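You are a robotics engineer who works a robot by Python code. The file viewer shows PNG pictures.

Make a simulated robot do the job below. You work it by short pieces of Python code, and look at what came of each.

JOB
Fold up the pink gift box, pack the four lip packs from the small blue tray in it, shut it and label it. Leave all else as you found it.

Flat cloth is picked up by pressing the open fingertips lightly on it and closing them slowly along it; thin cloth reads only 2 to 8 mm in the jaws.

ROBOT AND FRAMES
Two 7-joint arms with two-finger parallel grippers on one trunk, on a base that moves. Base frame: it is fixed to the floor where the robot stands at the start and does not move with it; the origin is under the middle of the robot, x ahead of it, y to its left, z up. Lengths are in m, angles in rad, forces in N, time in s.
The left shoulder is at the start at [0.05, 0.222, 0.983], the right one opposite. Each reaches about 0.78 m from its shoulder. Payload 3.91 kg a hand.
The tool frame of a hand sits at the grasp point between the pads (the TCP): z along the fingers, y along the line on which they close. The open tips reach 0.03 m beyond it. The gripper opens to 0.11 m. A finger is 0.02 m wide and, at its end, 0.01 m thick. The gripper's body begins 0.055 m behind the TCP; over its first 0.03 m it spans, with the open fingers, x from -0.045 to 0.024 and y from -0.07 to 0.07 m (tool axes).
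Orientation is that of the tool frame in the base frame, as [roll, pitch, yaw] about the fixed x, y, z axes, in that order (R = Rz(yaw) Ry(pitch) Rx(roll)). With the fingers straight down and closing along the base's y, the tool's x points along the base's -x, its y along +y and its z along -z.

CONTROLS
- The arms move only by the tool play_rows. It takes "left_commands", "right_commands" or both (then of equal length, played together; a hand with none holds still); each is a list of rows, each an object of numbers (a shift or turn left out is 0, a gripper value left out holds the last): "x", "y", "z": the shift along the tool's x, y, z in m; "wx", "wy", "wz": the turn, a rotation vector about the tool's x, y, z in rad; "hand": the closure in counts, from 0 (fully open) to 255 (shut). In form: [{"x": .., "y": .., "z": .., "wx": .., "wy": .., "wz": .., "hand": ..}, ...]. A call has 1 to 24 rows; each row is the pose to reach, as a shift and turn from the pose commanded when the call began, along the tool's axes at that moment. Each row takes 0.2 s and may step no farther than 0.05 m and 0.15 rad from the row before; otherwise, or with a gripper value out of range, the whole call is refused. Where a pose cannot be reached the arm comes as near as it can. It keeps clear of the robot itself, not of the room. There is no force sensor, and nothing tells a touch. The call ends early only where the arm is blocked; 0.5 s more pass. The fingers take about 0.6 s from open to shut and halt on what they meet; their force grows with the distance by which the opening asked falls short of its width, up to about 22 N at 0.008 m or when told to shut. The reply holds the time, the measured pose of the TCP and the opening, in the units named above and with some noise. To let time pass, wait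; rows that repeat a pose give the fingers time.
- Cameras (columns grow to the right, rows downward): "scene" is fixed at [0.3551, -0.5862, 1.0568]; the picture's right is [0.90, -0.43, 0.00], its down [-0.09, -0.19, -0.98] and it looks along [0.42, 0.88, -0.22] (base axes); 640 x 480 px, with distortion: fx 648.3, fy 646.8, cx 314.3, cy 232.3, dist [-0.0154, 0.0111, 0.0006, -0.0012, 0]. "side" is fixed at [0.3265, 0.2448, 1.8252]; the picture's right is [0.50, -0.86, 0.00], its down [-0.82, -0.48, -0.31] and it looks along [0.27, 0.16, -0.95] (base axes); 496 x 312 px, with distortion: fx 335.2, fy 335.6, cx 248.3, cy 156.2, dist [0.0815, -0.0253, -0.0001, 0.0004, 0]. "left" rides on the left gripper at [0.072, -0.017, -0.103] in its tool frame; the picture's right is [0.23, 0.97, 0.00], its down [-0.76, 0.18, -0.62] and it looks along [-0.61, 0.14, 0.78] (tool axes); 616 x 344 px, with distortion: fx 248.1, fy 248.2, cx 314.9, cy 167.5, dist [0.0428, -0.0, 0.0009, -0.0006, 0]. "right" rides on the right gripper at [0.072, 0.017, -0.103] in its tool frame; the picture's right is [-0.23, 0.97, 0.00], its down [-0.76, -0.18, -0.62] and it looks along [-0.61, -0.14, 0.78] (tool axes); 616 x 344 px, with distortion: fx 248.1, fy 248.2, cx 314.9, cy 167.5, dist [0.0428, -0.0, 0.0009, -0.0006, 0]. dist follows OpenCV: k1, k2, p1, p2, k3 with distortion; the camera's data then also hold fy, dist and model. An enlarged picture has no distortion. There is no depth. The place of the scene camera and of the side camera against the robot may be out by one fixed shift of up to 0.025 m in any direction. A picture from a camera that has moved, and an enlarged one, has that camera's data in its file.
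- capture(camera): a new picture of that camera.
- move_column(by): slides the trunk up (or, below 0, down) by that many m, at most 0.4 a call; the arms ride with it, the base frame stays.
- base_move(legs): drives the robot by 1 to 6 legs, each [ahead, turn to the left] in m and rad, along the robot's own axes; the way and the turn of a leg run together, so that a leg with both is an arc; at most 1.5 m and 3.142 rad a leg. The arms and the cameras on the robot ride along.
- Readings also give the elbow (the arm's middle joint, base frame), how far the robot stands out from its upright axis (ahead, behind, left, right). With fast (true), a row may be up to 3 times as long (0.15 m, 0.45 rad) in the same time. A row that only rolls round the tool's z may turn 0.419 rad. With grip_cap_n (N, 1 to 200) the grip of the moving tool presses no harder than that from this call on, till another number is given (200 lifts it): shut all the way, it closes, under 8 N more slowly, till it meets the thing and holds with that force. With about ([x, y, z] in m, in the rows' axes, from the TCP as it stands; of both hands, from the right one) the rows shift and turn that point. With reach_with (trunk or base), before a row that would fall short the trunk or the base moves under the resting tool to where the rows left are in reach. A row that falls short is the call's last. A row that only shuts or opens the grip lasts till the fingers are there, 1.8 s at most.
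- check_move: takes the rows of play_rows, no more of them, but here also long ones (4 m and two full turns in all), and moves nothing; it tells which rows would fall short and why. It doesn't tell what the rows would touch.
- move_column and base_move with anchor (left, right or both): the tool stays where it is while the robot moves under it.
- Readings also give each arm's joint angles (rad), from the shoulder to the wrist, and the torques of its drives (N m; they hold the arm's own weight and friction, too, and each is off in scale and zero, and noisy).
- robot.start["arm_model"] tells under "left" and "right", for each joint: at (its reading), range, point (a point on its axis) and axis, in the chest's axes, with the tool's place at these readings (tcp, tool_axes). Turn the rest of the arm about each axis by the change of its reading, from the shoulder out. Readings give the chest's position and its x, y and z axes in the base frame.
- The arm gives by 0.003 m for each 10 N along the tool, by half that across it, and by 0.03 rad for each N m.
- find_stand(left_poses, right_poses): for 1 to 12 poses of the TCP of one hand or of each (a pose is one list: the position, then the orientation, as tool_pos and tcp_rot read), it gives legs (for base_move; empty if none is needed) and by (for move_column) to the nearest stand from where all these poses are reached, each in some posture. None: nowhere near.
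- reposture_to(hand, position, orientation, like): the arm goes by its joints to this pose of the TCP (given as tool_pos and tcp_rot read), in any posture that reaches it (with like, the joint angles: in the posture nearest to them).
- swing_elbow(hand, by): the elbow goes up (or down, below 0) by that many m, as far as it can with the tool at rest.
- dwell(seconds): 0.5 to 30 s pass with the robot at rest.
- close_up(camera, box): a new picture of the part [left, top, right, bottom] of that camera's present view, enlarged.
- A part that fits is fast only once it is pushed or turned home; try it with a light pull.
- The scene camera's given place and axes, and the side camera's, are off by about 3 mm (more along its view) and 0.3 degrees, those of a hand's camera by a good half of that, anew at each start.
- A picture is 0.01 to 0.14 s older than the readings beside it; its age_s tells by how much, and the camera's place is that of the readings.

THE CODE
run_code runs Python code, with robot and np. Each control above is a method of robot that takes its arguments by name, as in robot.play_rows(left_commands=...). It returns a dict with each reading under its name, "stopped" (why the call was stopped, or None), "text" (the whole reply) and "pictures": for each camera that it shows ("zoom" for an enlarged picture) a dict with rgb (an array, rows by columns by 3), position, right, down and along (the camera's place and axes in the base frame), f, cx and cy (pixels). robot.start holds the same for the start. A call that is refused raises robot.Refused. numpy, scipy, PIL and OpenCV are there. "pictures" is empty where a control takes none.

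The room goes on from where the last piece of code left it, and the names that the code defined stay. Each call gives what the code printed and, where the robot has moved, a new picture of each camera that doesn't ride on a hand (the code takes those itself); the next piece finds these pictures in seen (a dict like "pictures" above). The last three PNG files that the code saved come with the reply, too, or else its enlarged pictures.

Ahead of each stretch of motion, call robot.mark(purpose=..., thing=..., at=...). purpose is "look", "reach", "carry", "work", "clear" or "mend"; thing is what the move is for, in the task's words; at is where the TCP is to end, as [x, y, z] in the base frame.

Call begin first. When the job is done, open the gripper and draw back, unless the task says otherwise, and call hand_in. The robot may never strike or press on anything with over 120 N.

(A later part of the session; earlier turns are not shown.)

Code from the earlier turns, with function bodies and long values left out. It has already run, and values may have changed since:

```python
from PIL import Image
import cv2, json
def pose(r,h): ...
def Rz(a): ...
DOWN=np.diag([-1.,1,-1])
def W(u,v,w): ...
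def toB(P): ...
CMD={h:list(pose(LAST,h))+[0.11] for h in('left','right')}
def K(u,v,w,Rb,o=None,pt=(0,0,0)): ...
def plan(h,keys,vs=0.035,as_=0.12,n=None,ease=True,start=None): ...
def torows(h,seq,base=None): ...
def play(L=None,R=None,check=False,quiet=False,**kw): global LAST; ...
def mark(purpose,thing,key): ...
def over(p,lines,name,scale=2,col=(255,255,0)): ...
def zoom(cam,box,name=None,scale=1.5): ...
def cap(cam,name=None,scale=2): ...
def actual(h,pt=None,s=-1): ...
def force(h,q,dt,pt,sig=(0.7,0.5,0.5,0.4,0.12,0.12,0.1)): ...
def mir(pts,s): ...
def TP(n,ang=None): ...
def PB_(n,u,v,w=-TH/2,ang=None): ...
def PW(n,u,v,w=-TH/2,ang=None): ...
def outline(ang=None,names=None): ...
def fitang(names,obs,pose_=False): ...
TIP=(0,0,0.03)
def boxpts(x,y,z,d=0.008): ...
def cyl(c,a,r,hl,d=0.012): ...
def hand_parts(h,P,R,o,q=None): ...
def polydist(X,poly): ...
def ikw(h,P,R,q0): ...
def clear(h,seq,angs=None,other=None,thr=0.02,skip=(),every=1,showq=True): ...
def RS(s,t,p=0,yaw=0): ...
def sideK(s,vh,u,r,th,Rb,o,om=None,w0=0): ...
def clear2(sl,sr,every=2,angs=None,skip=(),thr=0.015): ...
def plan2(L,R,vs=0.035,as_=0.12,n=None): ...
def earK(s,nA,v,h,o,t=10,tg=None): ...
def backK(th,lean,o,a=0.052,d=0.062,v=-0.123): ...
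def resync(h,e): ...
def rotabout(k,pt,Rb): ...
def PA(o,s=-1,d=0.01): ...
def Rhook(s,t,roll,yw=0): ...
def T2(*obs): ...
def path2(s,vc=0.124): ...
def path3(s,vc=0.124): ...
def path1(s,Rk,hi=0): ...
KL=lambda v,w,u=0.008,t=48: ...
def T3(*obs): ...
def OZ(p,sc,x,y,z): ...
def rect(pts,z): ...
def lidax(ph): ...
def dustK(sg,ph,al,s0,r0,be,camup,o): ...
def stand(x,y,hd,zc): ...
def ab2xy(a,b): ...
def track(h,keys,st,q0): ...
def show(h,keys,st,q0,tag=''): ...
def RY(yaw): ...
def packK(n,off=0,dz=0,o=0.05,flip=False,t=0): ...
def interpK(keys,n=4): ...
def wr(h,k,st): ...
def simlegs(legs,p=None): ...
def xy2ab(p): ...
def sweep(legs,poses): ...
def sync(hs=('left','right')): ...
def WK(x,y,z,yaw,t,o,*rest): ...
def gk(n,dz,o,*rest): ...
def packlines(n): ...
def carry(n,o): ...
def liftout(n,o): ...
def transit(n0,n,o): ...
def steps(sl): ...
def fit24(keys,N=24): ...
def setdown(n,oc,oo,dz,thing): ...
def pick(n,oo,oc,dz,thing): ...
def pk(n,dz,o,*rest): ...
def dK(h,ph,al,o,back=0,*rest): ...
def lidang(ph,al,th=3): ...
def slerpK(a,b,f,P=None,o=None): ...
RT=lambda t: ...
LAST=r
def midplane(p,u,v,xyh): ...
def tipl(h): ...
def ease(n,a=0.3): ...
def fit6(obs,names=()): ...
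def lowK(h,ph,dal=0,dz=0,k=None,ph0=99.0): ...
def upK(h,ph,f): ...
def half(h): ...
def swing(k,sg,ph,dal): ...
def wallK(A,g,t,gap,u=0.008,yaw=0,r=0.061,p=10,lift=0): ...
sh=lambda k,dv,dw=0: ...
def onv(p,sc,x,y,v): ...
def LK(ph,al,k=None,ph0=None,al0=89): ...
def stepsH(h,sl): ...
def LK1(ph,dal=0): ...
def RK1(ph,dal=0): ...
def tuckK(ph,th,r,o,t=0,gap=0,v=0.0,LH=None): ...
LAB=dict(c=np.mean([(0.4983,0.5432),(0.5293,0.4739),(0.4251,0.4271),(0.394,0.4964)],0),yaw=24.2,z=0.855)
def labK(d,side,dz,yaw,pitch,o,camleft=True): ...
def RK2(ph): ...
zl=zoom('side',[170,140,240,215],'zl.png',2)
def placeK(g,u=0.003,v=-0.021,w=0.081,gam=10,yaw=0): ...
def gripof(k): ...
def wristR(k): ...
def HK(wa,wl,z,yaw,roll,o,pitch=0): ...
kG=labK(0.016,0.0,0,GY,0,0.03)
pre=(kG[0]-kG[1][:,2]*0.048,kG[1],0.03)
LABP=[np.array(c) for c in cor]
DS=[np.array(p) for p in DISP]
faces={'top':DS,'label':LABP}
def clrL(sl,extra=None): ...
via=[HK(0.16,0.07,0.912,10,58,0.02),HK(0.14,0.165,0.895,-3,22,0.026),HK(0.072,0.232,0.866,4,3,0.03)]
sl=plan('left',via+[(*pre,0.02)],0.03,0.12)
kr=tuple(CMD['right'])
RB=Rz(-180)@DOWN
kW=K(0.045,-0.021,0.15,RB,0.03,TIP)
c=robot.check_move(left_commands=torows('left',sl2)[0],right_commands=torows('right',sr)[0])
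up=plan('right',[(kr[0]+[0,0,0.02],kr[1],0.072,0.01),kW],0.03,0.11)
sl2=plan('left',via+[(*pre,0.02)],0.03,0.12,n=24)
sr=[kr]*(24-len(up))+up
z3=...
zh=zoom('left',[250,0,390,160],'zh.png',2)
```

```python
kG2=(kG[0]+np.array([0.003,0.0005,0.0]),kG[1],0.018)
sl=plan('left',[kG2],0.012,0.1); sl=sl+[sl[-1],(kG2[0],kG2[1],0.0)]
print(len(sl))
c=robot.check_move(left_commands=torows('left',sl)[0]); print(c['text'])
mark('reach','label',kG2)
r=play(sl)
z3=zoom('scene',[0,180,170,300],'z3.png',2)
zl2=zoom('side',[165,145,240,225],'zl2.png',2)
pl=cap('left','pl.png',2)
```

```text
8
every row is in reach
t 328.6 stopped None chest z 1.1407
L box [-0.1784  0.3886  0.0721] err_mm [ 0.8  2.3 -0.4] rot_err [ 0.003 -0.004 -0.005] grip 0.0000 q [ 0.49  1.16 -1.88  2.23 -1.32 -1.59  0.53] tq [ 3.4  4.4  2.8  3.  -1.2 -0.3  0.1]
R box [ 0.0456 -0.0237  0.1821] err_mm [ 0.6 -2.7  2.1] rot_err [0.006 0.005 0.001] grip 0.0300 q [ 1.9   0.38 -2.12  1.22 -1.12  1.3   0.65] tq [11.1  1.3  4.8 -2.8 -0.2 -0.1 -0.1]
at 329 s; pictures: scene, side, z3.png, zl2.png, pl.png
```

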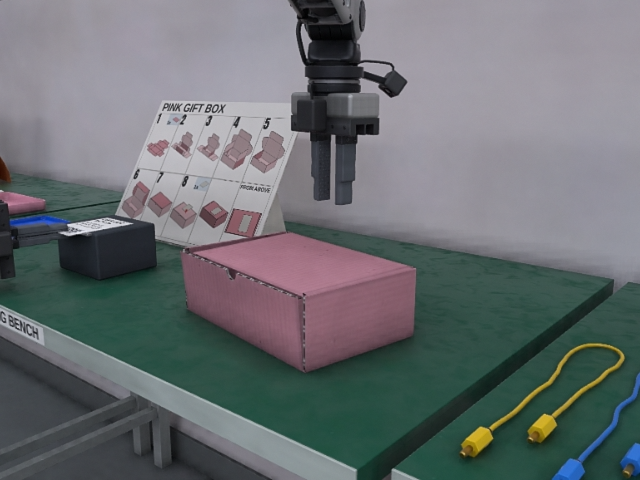

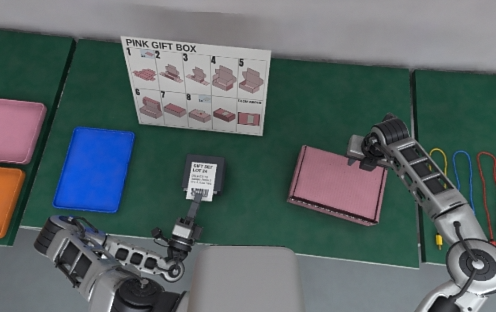

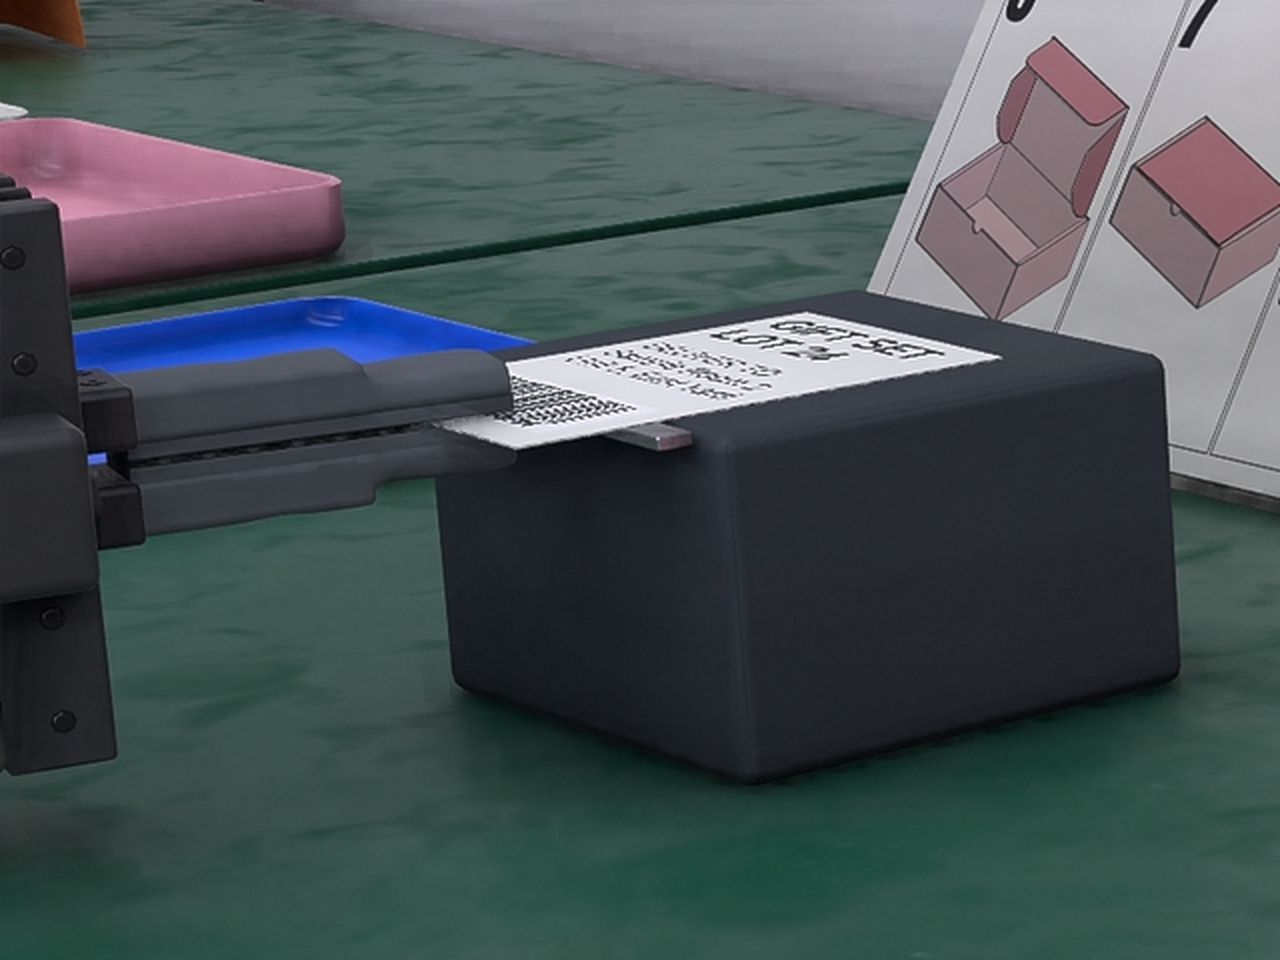

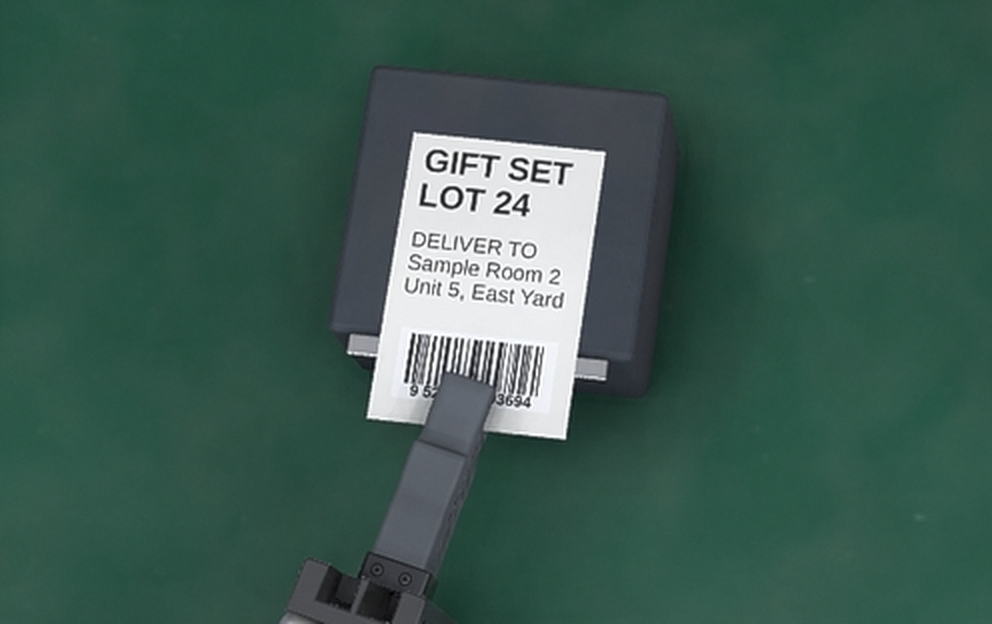

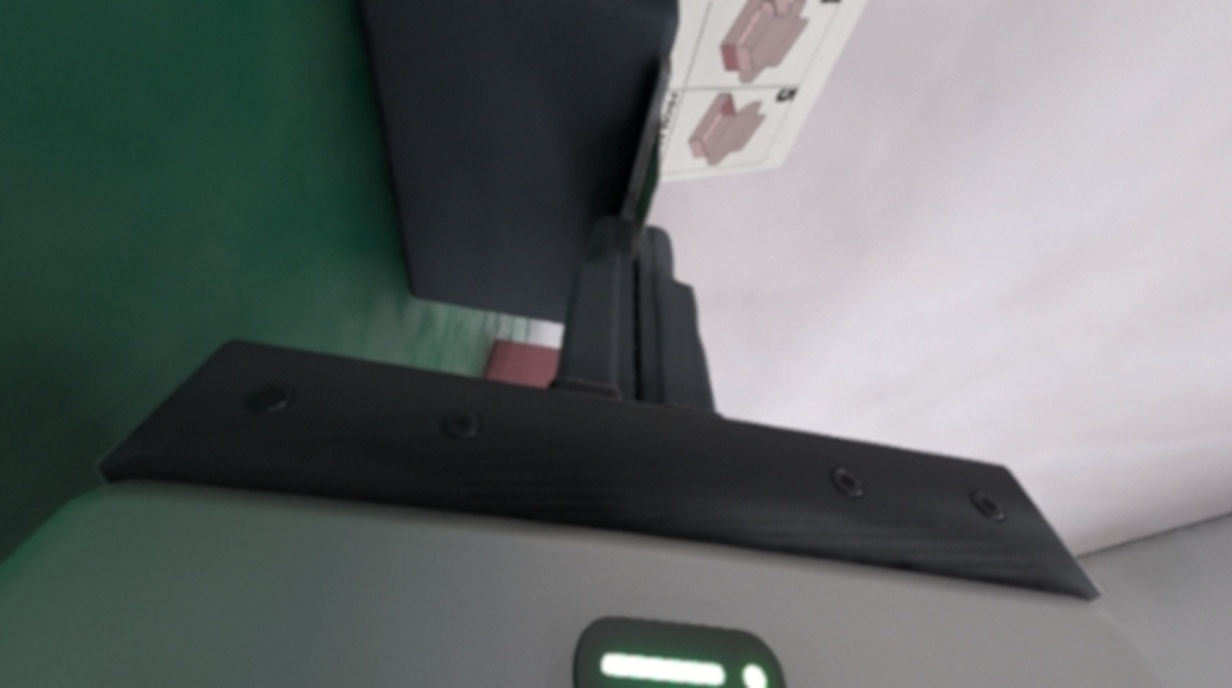

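```python
Pg,Rg=pose(LAST,'left')
cor2=[OZ(zl2,2,x,y,0.8545) for x,y in[(414,132),(606,152),(566,439),(367,419)]]; print(np.round(cor2,4))
LABH=[Rg.T@(np.array(c)+[0.002,0.002,0]-Pg) for c in cor2]; print(np.round(LABH,4))
a=np.radians(LAB['yaw']); e=np.array([np.cos(a),np.sin(a),0]); kc=tuple(CMD['left'])
sl=plan('left',[(kc[0]-e*0.008+[0,0,0.005],kc[1],0.0,0.004),(kc[0]-e*0.025+[0,0,0.035],kc[1],0.0,0.008)],0.01,0.1); print(len(sl))
c=robot.check_move(left_commands=torows('left',sl)[0]); print(c['text'])
mark('carry','label',sl[-1])
r=play(sl)
z3=zoom('scene',[0,160,170,300],'z3.png',2)
zl2=zoom('side',[165,145,240,225],'zl2.png',2)
pl=cap('left','pl.png',2)
```

```text
[[0.4982 0.5436 0.8545]
 [0.5292 0.474  0.8545]
 [0.4251 0.4272 0.8545]
 [0.3936 0.4966 0.8545]]
[[ 0.0579 -0.0007  0.1165]
 [-0.0166 -0.0006  0.1324]
 [-0.0409 -0.0001  0.0209]
 [ 0.0335 -0.0002  0.0044]]
8
every row is in reach
t 330.7 stopped None chest z 1.1407
L box [-0.2007  0.3837  0.1062] err_mm [ 3.1  2.  -1.3] rot_err [ 0.003 -0.004 -0.004] grip 0.0001 q [ 0.45  1.22 -1.9   2.37 -1.38 -1.62  0.44] tq [ 3.4  4.8  2.8  3.2 -1.3 -0.2  0.2]
R box [ 0.0456 -0.0237  0.1821] err_mm [ 0.6 -2.7  2.1] rot_err [0.006 0.005 0.001] grip 0.0300 q [ 1.9   0.38 -2.12  1.22 -1.12  1.3   0.65] tq [10.8  1.4  4.6 -2.8 -0.3 -0.  -0.2]
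at 331 s; pictures: scene, side, z3.png, zl2.png, pl.png
```

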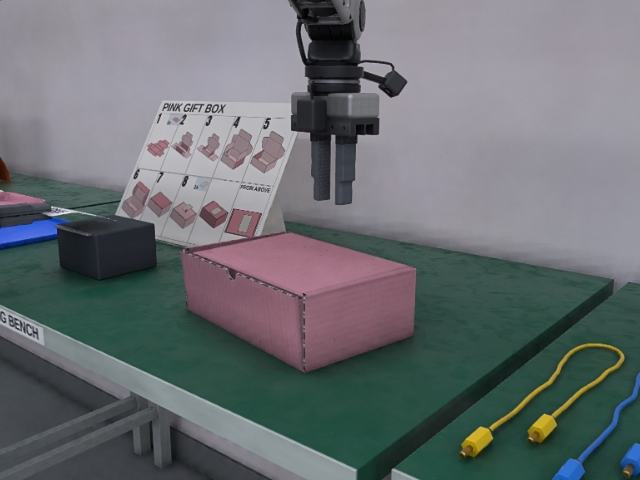

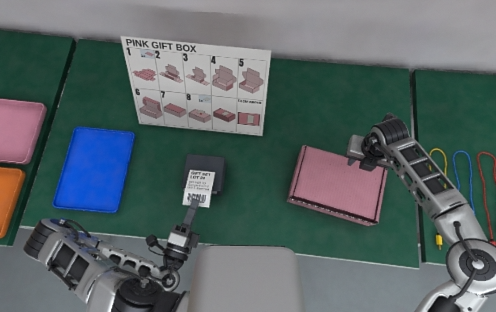

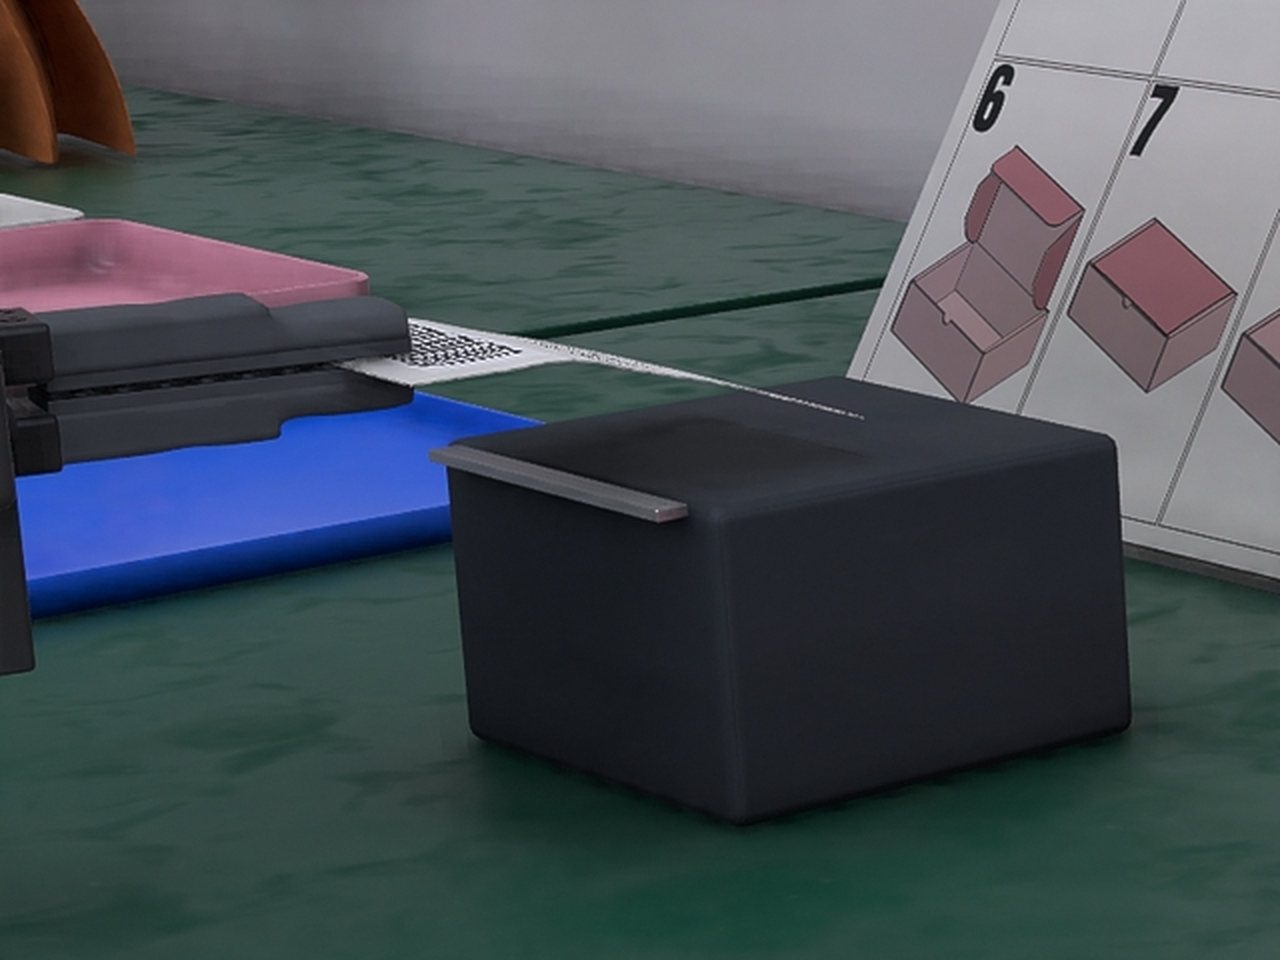

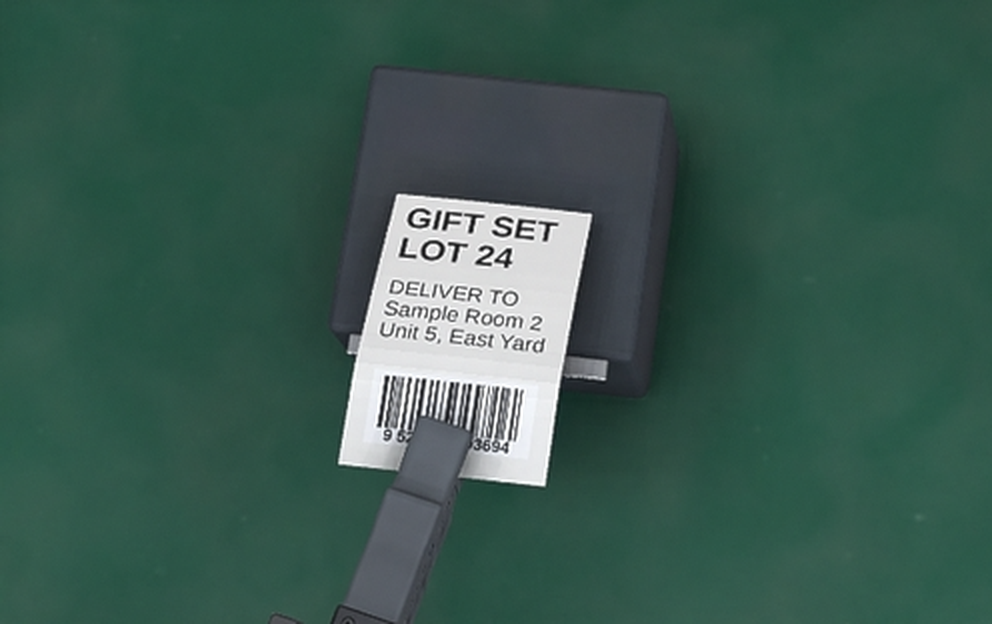

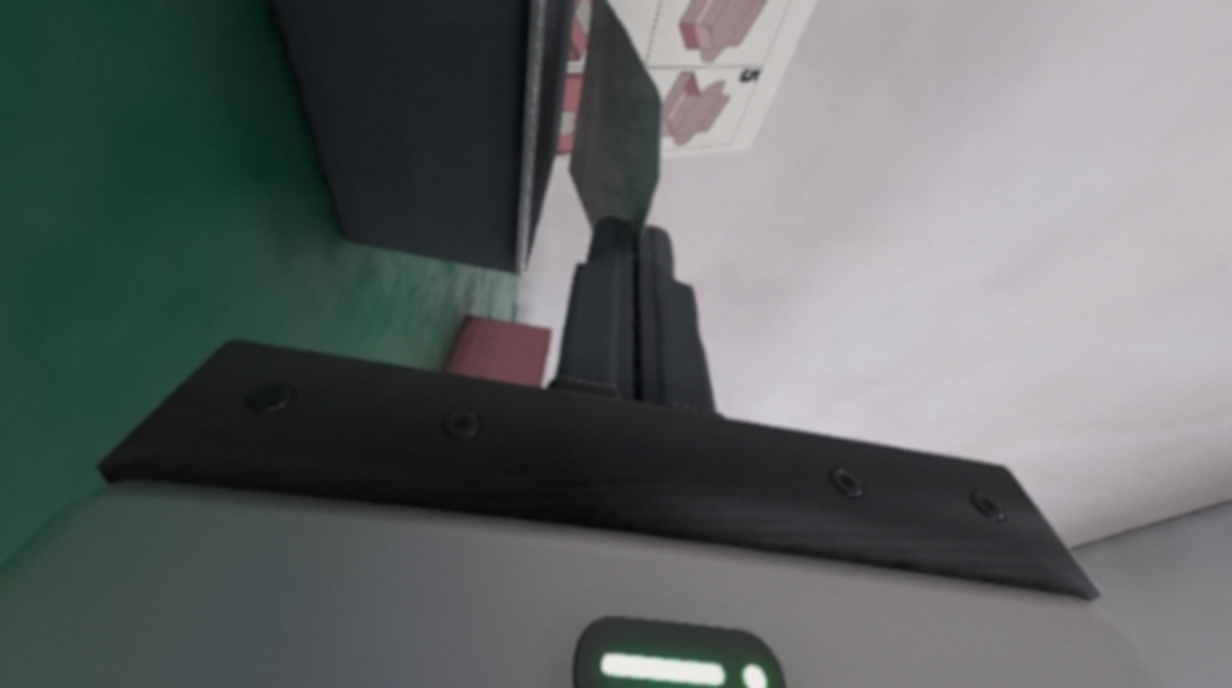

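```python
Pg,Rg=pose(LAST,'left')
for nm,o in dict(far_right=[(z3,2,864,418),(zl2,2,593,212)],front_right=[(z3,2,415,386),(zl2,2,546,486)],kink_right=[(z3,2,575,360),(zl2,2,565,380)]).items():
    X,e_=T3(*o); print(nm,X,e_,'hand',(Rg.T@(X+[0.002,0.002,-0.001]-Pg)).round(4))
X,e_=T3((pl,2,570,168),(zl2,2,593,212)); print(X,e_,(Rg.T@(X-Pg)).round(4))
z2=zoom('side',[280,135,400,230],'z2.png',2)
z1=zoom('scene',[160,210,430,390],'z1.png',2)
pr=cap('right','pr.png',2)
```

```text
far_right [0.5039 0.4633 0.8643] [0.0001 0.0001] hand [-0.0165 -0.0258  0.1275]
front_right [0.4039 0.418  0.8882] [0.0006 0.0006] hand [-0.04   -0.0015  0.0203]
kink_right [0.4392 0.4327 0.8887] [0.0007 0.0007] hand [-0.033  -0.0011  0.0579]
[0.5046 0.4657 0.8637] [0.0022 0.0022] [-0.0159 -0.0254  0.1263]
at 331 s; pictures: z2.png, z1.png, pr.png
```

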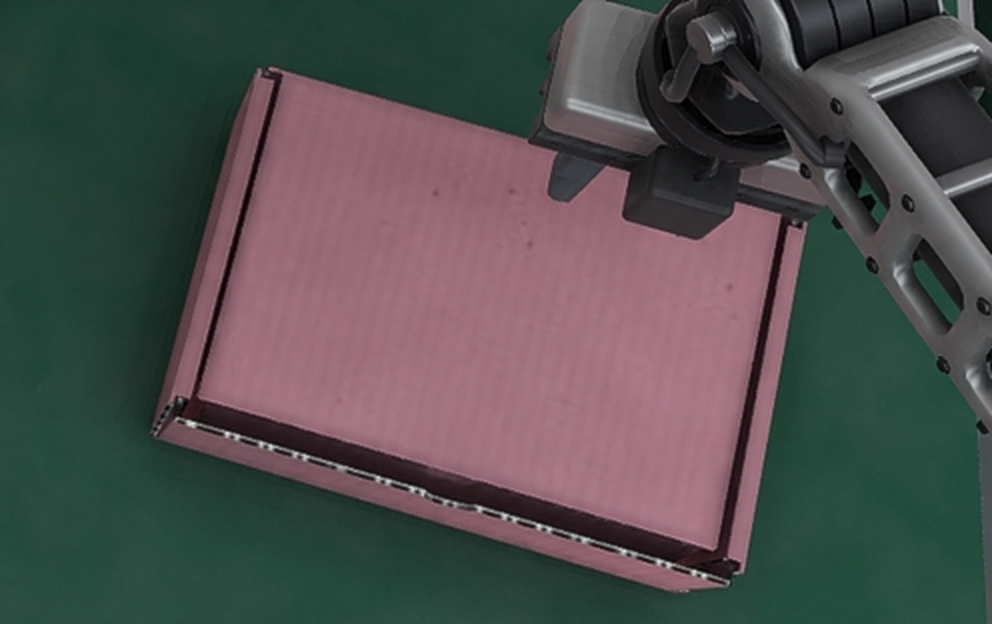

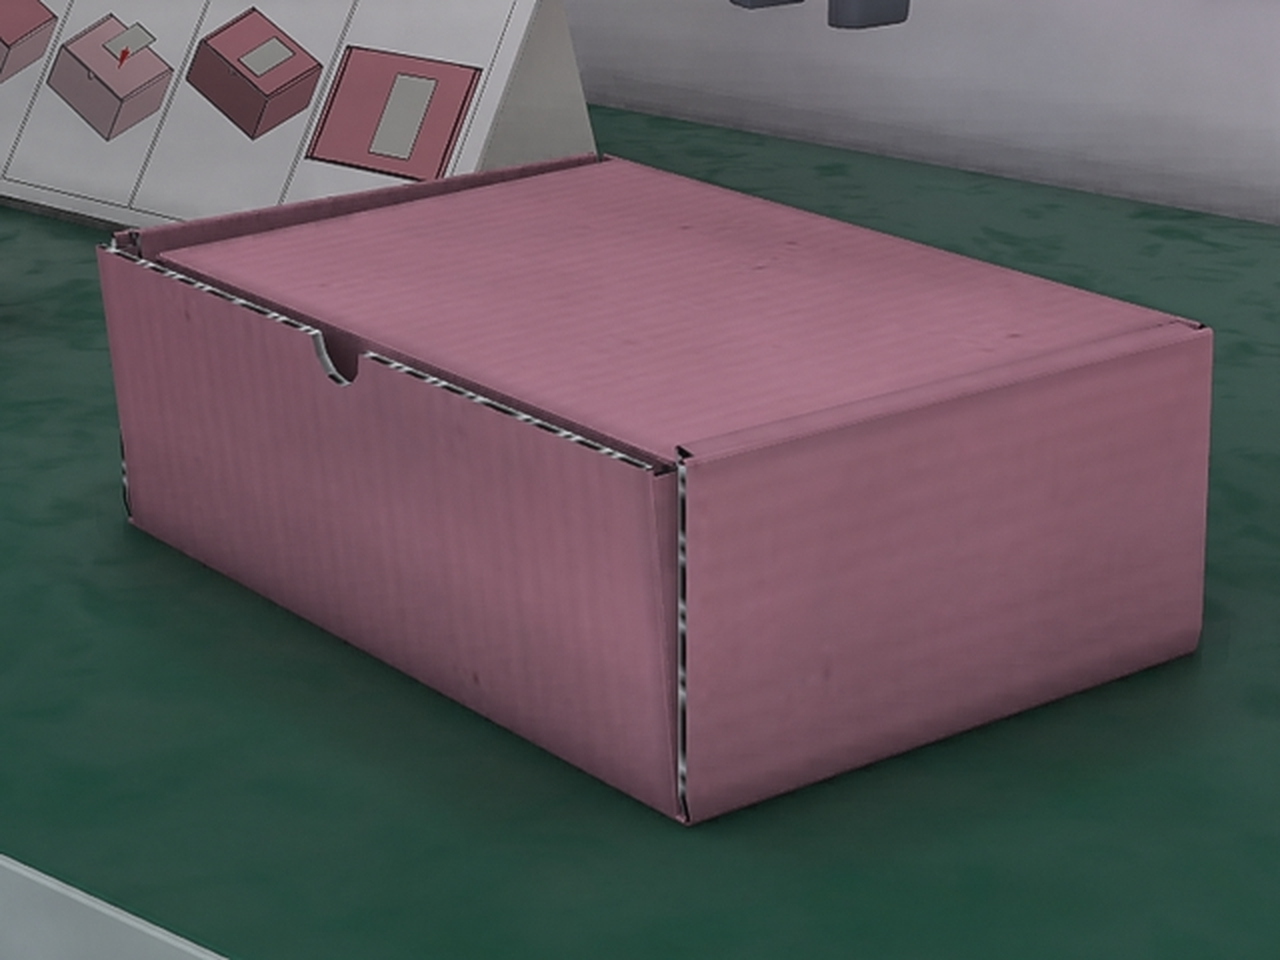

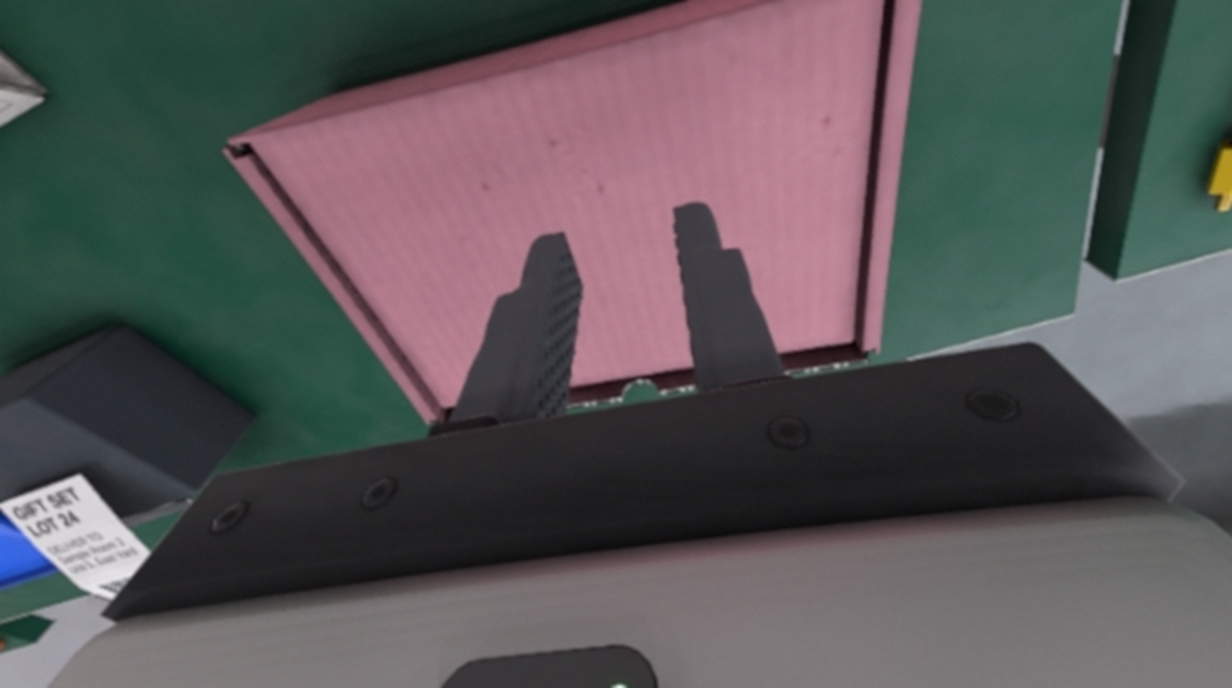

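```python
for nm,o in dict(FL=[(z1,2,158,253),(z2,2,198,398)],BL=[(z1,2,609,157),(z2,2,283,73)]).items():
    X,e_=T3(*o); print(nm,toB(X).round(4),e_)
lidc=np.array([toB(OZ(z2,2,x,y,0.7825+w)) for x,y,w in[(198,398,0.078),(283,73,0.082),(781,216,0.082),(717,551,0.078)]]); print(lidc.round(4))
print('right cam',np.array([toB(OZ(pr,2,x,y,0.7825+w)) for x,y,w in[(249,143,0.082),(856,343,0.078),(447,410,0.078)]]).round(4))
# card, top view: homography from the scene zoom
Hc=cv2.getPerspectiveTransform(np.float32([(545,283),(951,351),(826,693),(419,618)]),np.float32([(0.083,0.1285),(0.083,-0.1285),(-0.083,-0.1285),(-0.083,0.1285)]))
print('card scene',cv2.perspectiveTransform(np.float32([[(696,364),(816,384),(727,625),(608,601)]]),Hc).round(4))
Hc=cv2.getPerspectiveTransform(np.float32([(583,252),(829,275),(818,402),(578,378)]),np.float32([(0.083,0.1285),(0.083,-0.1285),(-0.083,-0.1285),(-0.083,0.1285)]))
print('card side',cv2.perspectiveTransform(np.float32([[(687,282),(760,289),(753,377),(682,370)]]),Hc).round(4))
print(np.degrees(np.arctan2(-(lidc[0]-lidc[3])[0],(lidc[0]-lidc[3])[1])),np.degrees(np.arctan2((lidc[1]-lidc[0])[1],(lidc[1]-lidc[0])[0])),np.degrees(np.arctan2((lidc[2]-lidc[3])[1],(lidc[2]-lidc[3])[0])))
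```

```text
FL [-0.0759  0.1175  0.0777] [0.0009 0.0009]
BL [0.0827 0.1181 0.0832] [0.0003 0.0003]
[[-0.0768  0.1179  0.078 ]
 [ 0.0835  0.1179  0.082 ]
 [ 0.0808 -0.1175  0.082 ]
 [-0.0778 -0.1173  0.078 ]]
right cam [[ 0.0879  0.1169  0.082 ]
 [-0.0727 -0.1193  0.078 ]
 [-0.0724  0.1153  0.078 ]]
card scene [[[ 0.0571  0.0194]
  [ 0.0572 -0.0562]
  [-0.0604 -0.0561]
  [-0.0593  0.0193]]]
card side [[[ 0.0571  0.0178]
  [ 0.0569 -0.0586]
  [-0.0584 -0.0581]
  [-0.0585  0.0175]]]
-0.2607731191221719 -0.02361886850624011 -0.08572013485404542
at 331 s; pictures: none, as the robot has not moved
```

```python
LH_=np.array(LABH); cH=LH_.mean(0); cH[1]=0
ex=(LH_[0]+LH_[1]-LH_[2]-LH_[3]); ex[1]=0; ex/=np.linalg.norm(ex); ez=np.array([0,1,0.]); ey=np.cross(ez,ex)
Rhl=np.c_[ex,ey,ez]   # label axes in the hand
G=(-Rhl.T@cH,Rhl.T); print(G[0].round(4),np.degrees(np.arctan2(ex[0],ex[2])))
TG=dict(u=0.002,v=-0.0195,yaw=-0.2)
def PK(du,dw,gam=10,o=0.0):
    k=placeK(G,TG['u']+du,TG['v'],0.0812+dw,gam,TG['yaw']); return (k[0],k[1],o)
kH=PK(0.009,0.038); print(wristR(kH),toB(kH[0]+kH[1]@np.array(TIP)))
via=[HK(0.10,0.225,0.915,9,0,0.0),HK(0.15,0.15,0.932,3,0,0.0),HK(0.19,0.03,0.945,2,0,0.0,4),(*PK(-0.01,0.052,9),0.02)]
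sl=plan('left',via+[(*kH,0.012)],0.028,0.1); print(len(sl),stepsH('left',sl))
f2=dict(faces); f2.pop('label'); f2['boxtop']=[W(u,v,0.086) for u,v in[(-0.09,0.13),(0.086,0.13),(0.086,-0.13),(-0.09,-0.13)]]; f2['boxfront']=[W(-0.09,v,w) for v,w in[(0.13,0),(0.13,0.082),(-0.13,0.082),(-0.13,0)]]
clrL(sl,f2)
print(np.array([s[0]+s[1]@np.array([0.02,-0.025,0.12]) for s in sl]).round(3)[::2])
print(robot.check_move(left_commands=torows('left',sl[:24])[0])['text'])
clear2(sl[-3:]+[PK(0,0)],[tuple(CMD['right'])],every=1)
```

```text
[-0.0688  0.0063  0.    ] 12.27074411197042
[ 0.261 -0.11  -0.183] [-0.027  -0.0192  0.136 ]
23 (np.float64(0.028), 0.031)
0 [ 0.47  1.21 -1.89  2.44 -1.37 -1.6   0.37] 0.000 fingers-top 52 fingers-s1 52 low wrist 63
1 [ 0.5   1.18 -1.87  2.47 -1.34 -1.58  0.32] 0.000 fingers-s1 59 fingers-top 59 low wrist 72
2 [ 0.52  1.14 -1.85  2.48 -1.3  -1.56  0.27] 0.000 fingers-top 62 fingers-s1 62 low wrist 77
3 [ 0.55  1.08 -1.83  2.48 -1.25 -1.55  0.21] 0.000 fingers-s1 64 fingers-top 64 low wrist 81
4 [ 0.58  1.01 -1.8   2.47 -1.2  -1.53  0.16] 0.000 fingers-s0 68 fingers-s1 68 low wrist 85
5 [ 0.6   0.93 -1.77  2.45 -1.14 -1.53  0.11] 0.000 fingers-s0 77 fingers-s1 77 low wrist 87
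6 [ 0.62  0.84 -1.74  2.42 -1.08 -1.54  0.05] 0.000 body-s1 87 body-s0 87 low wrist 90
7 [ 0.64  0.74 -1.72  2.38 -1.02 -1.55 -0.  ] 0.000 body-s1 95 body-top 95 low forearm 88
8 [ 0.65  0.64 -1.69  2.33 -0.96 -1.57 -0.05] 0.000 fingers-boxtop 79 fingers-boxfront 82 low forearm 74
9 [ 0.66  0.53 -1.66  2.28 -0.91 -1.59 -0.1 ] 0.000 fingers-boxtop 61 fingers-boxfront 64 low forearm 63
10 [ 0.67  0.44 -1.63  2.21 -0.87 -1.6  -0.13] 0.000 fingers-boxtop 52 fingers-boxfront 56 low forearm 55
11 [ 0.68  0.35 -1.61  2.15 -0.83 -1.6  -0.15] 0.000 forearm-top 51 forearm-s1 51 low forearm 50
12 [ 0.68  0.27 -1.59  2.08 -0.8  -1.6  -0.17] 0.000 forearm-s1 49 forearm-top 49 low forearm 47
13 [ 0.69  0.19 -1.58  2.01 -0.77 -1.59 -0.18] 0.000 fingers-boxtop 49 forearm-s1 50 low forearm 45
14 [ 0.7   0.12 -1.56  1.94 -0.75 -1.59 -0.18] 0.000 fingers-boxtop 49 forearm-s1 52 low forearm 45
15 [ 0.7   0.05 -1.55  1.87 -0.73 -1.58 -0.18] 0.000 fingers-boxtop 49 fingers-boxfront 53 low forearm 46
16 [ 0.71 -0.01 -1.54  1.8  -0.71 -1.56 -0.18] 0.000 fingers-boxtop 50 fingers-boxfront 54 low forearm 48
17 [ 0.72 -0.05 -1.53  1.75 -0.7  -1.55 -0.18] 0.000 fingers-boxtop 50 fingers-boxfront 54 low forearm 50
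18 [ 0.72 -0.08 -1.51  1.71 -0.68 -1.53 -0.18] 0.000 fingers-boxtop 50 body-boxtop 53 low forearm 53
19 [ 0.73 -0.09 -1.5   1.68 -0.67 -1.51 -0.17] 0.000 body-boxtop 48 body-boxfront 49 low forearm 55
20 [ 0.74 -0.1  -1.49  1.65 -0.65 -1.49 -0.17] 0.000 body-boxtop 41 body-boxfront 43 low forearm 57
21 [ 0.74 -0.1  -1.48  1.63 -0.64 -1.47 -0.16] 0.000 body-boxtop 33 body-boxfront 35 low forearm 57
22 [ 0.74 -0.09 -1.48  1.61 -0.63 -1.44 -0.15] 0.000 body-boxtop 25 body-boxfront 26 low forearm 58
[[0.497 0.482 0.88 ]
 [0.52  0.449 0.896]
 [0.549 0.409 0.905]
 [0.578 0.367 0.907]
 [0.604 0.319 0.903]
 [0.628 0.27  0.9  ]
 [0.649 0.226 0.897]
 [0.667 0.181 0.895]
 [0.683 0.145 0.894]
 [0.698 0.124 0.893]
 [0.712 0.12  0.89 ]
 [0.725 0.124 0.878]]
every row is in reach
0 [ 1.65 -1.51 -0.15] [1.23 1.3  0.66] 
1 [ 1.63 -1.49 -0.14] [1.23 1.3  0.66] 
2 [ 1.61 -1.46 -0.12] [1.23 1.3  0.66] 
3 [ 1.54 -1.43 -0.04] [1.23 1.3  0.66] l.fingers-lid 5
at 331 s; pictures: scene, side
```

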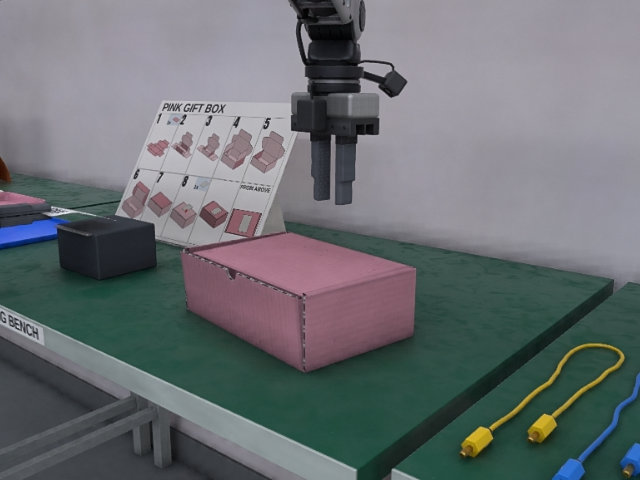

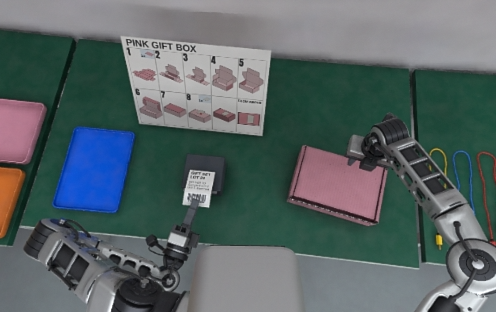

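```python
mark('carry','label',sl[-1])
r=play(sl)
tgt=[W(TG['u']+su*0.057,TG['v']+sv*0.038,0.0805+su*0.0014) for su,sv in[(1,1),(1,-1),(-1,-1),(-1,1),(1,1)]]
z2=zoom('side',[280,135,400,230],None,2); over(z2,[tgt],'z2.png',2)
z1=zoom('scene',[160,170,430,350],None,2); over(z1,[tgt],'z1.png',2)
pr=cap('right',None,2); over(pr,[tgt],'pr.png',2)
```

```text
t 335.9 stopped None chest z 1.1401
L box [-0.0581 -0.0122  0.1396] err_mm [-2.3  0.6 -1.4] rot_err [ 0.005 -0.006 -0.01 ] grip 0.0001 q [ 0.76 -0.08 -1.5   1.62 -0.63 -1.45 -0.13] tq [10.5 -4.5  4.5  3.3 -1.3  0.1  0.1]
R box [ 0.0456 -0.0237  0.1821] err_mm [ 0.6 -2.7  2.1] rot_err [0.006 0.005 0.001] grip 0.0300 q [ 1.9   0.38 -2.12  1.22 -1.12  1.31  0.65] tq [11.   1.4  4.5 -3.1 -0.3 -0.  -0.2]
at 336 s; pictures: scene, side, z2.png, z1.png, pr.png
```

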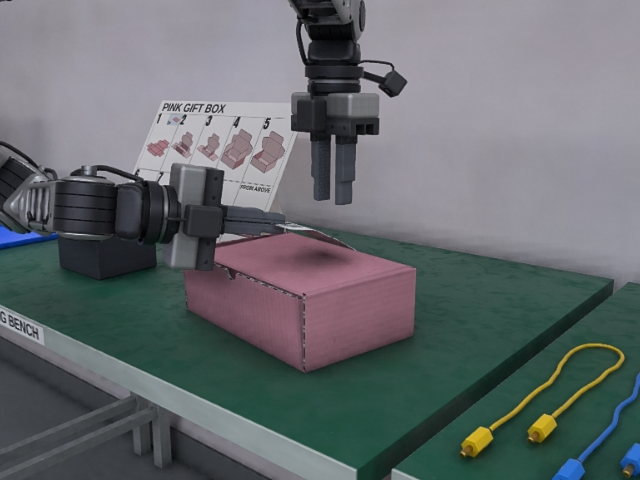

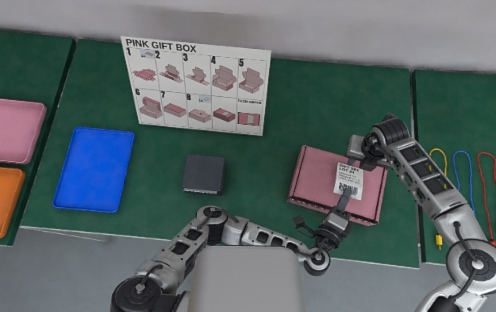

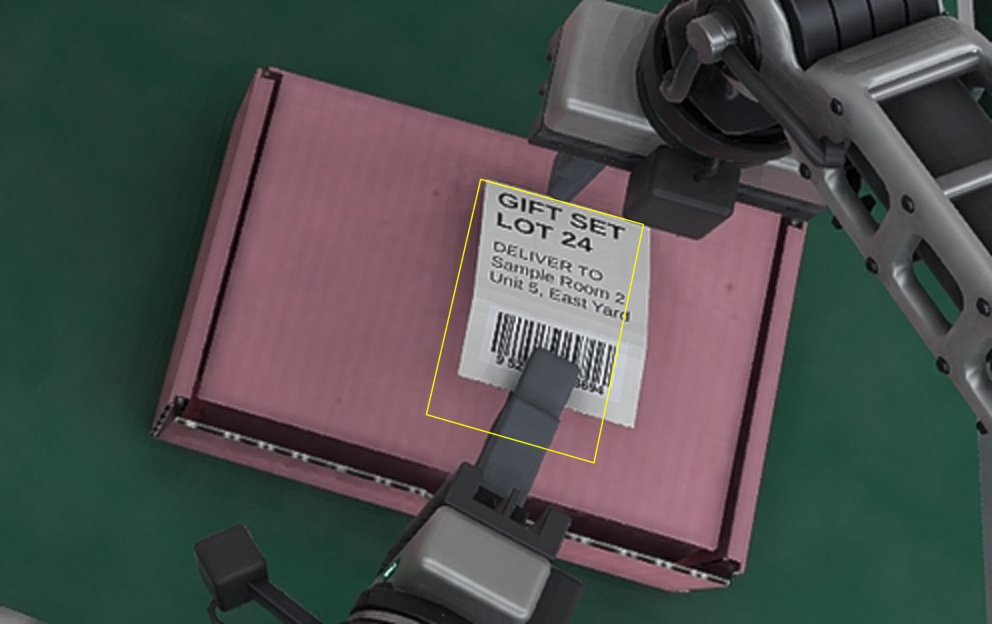

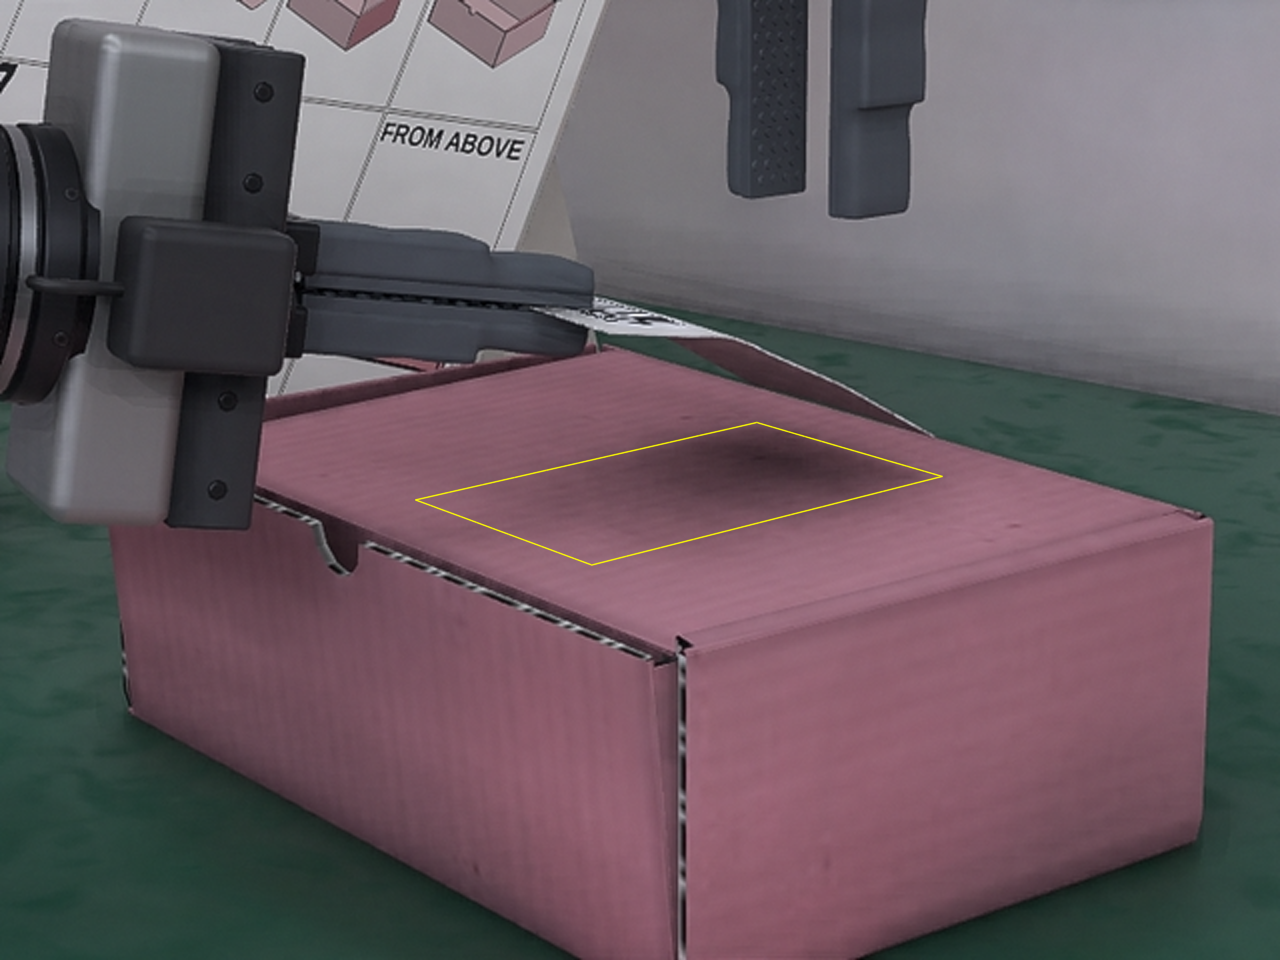

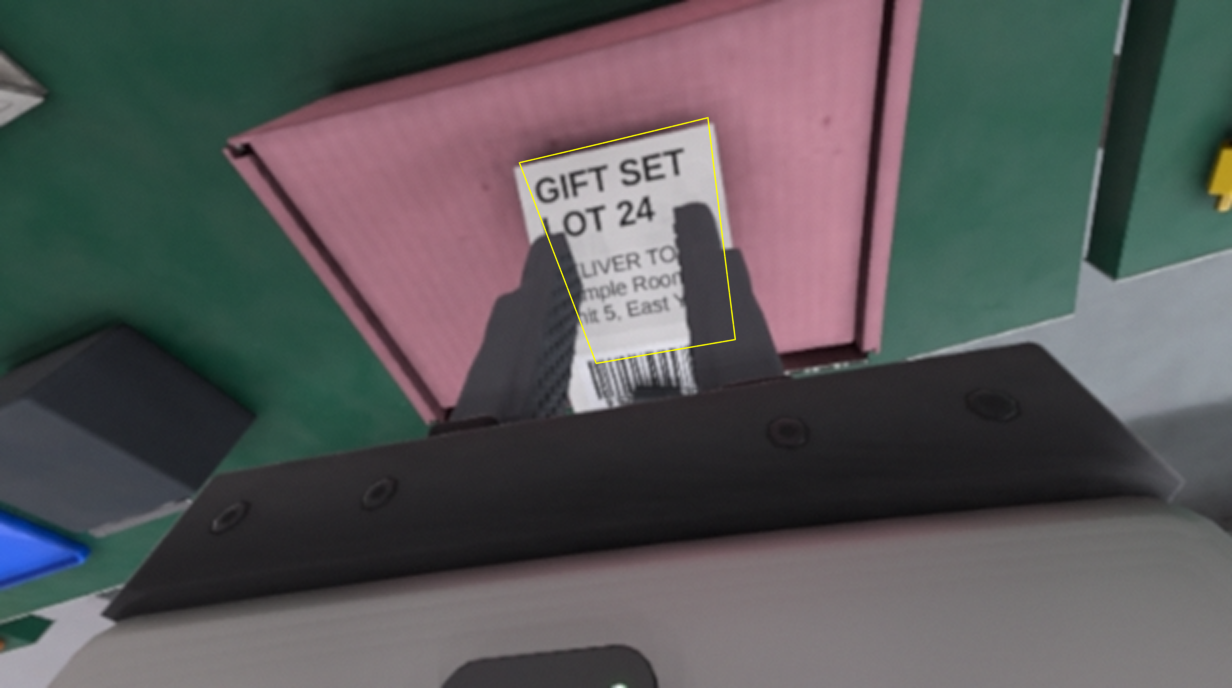

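```python
for nm,o in dict(far_right=[(z1,2,935,437),(z2,2,650,226)],front_right=[(z1,2,608,335),(z2,2,635,428)],kink_right=[(z1,2,738,339),(z2,2,648,347)]).items():
    X,e_=T3(*o); print(nm,toB(X).round(4),e_)
print('far left',toB(OZ(z2,2,486,181,0.7825+0.092)).round(4),'front left',toB(OZ(z2,2,458,376,0.7825+0.137)).round(4))
Pg,Rg=pose(LAST,'left'); print('model flat',np.array([toB(Pg+Rg@p) for p in LABH]).round(4))
```

```text
far_right [ 0.0552 -0.0583  0.0929] [0.0004 0.0004]
front_right [-0.0497 -0.0576  0.1344] [0.0002 0.0002]
kink_right [-0.0114 -0.0584  0.1281] [0.0006 0.0006]
far left [0.0549 0.0175 0.092 ] front left [-0.05    0.0191  0.137 ]
model flat [[ 0.0665  0.018   0.1178]
 [ 0.0652 -0.0581  0.1177]
 [-0.0472 -0.0567  0.1374]
 [-0.0464  0.0195  0.1376]]
at 336 s; pictures: none, as the robot has not moved
```

```python
TG.update(v=-0.019,yaw=0.2)
sl=[PK(du,dw) for du,dw in[(0.011,0.036),(0.0125,0.031),(0.0122,0.026),(0.0095,0.021),(0.007,0.015),(0.005,0.009),(0.004,0.004),(0.0035,0.002)]]
def PR(u,w,o=0.03,v=-0.017): return K(u,v,w,RB,o,TIP)
sr=[PR(0.041,w) for w in[0.148,0.143,0.135,0.126,0.117,0.108,0.100,0.093,0.087,0.081,0.076,0.073,0.073,0.073]]
clear2(sl,sr,every=4)
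mark('carry','label',sl[-1]); play(sl,sr[:8],quiet=True) if False else None
r=play(sl,sr)
z2=zoom('side',[280,135,400,230],None,2); over(z2,[tgt],'z2.png',2)
z1=zoom('scene',[160,170,430,350],None,2); over(z1,[tgt],'z1.png',2)
pl=cap('left','pl.png',2)
```

```text
0 [ 1.6  -1.45 -0.13] [1.25 1.29 0.68] 
4 [ 1.56 -1.43 -0.08] [1.25 1.23 0.69] 
8 [ 1.54 -1.42 -0.05] [1.23 1.18 0.69] r.fingers-lid 6
12 [ 1.54 -1.42 -0.05] [1.22 1.16 0.69] r.fingers-lid 2
13 [ 1.54 -1.42 -0.05] [1.22 1.16 0.69] r.fingers-lid 2
t 338.7 stopped None chest z 1.1392
L box [-0.0622 -0.0114  0.102 ] err_mm [-0.8  1.7 -3. ] rot_err [ 0.003 -0.    -0.008] grip 0.0001 q [ 0.71 -0.08 -1.53  1.54 -0.68 -1.41 -0.06] tq [ 9.1 -6.   3.8  3.9 -1.6  0.2  0. ]
R box [ 0.0423 -0.0181  0.1118] err_mm [ 1.3 -1.1  8.8] rot_err [ 0.004 -0.    -0.002] grip 0.0300 q [ 1.79  0.35 -2.18  1.22 -1.16  1.16  0.68] tq [ 5.5  0.4  1.5 -1.8 -0.6 -1.1 -0.1]
at 339 s; pictures: scene, side, z2.png, z1.png, pl.png
```

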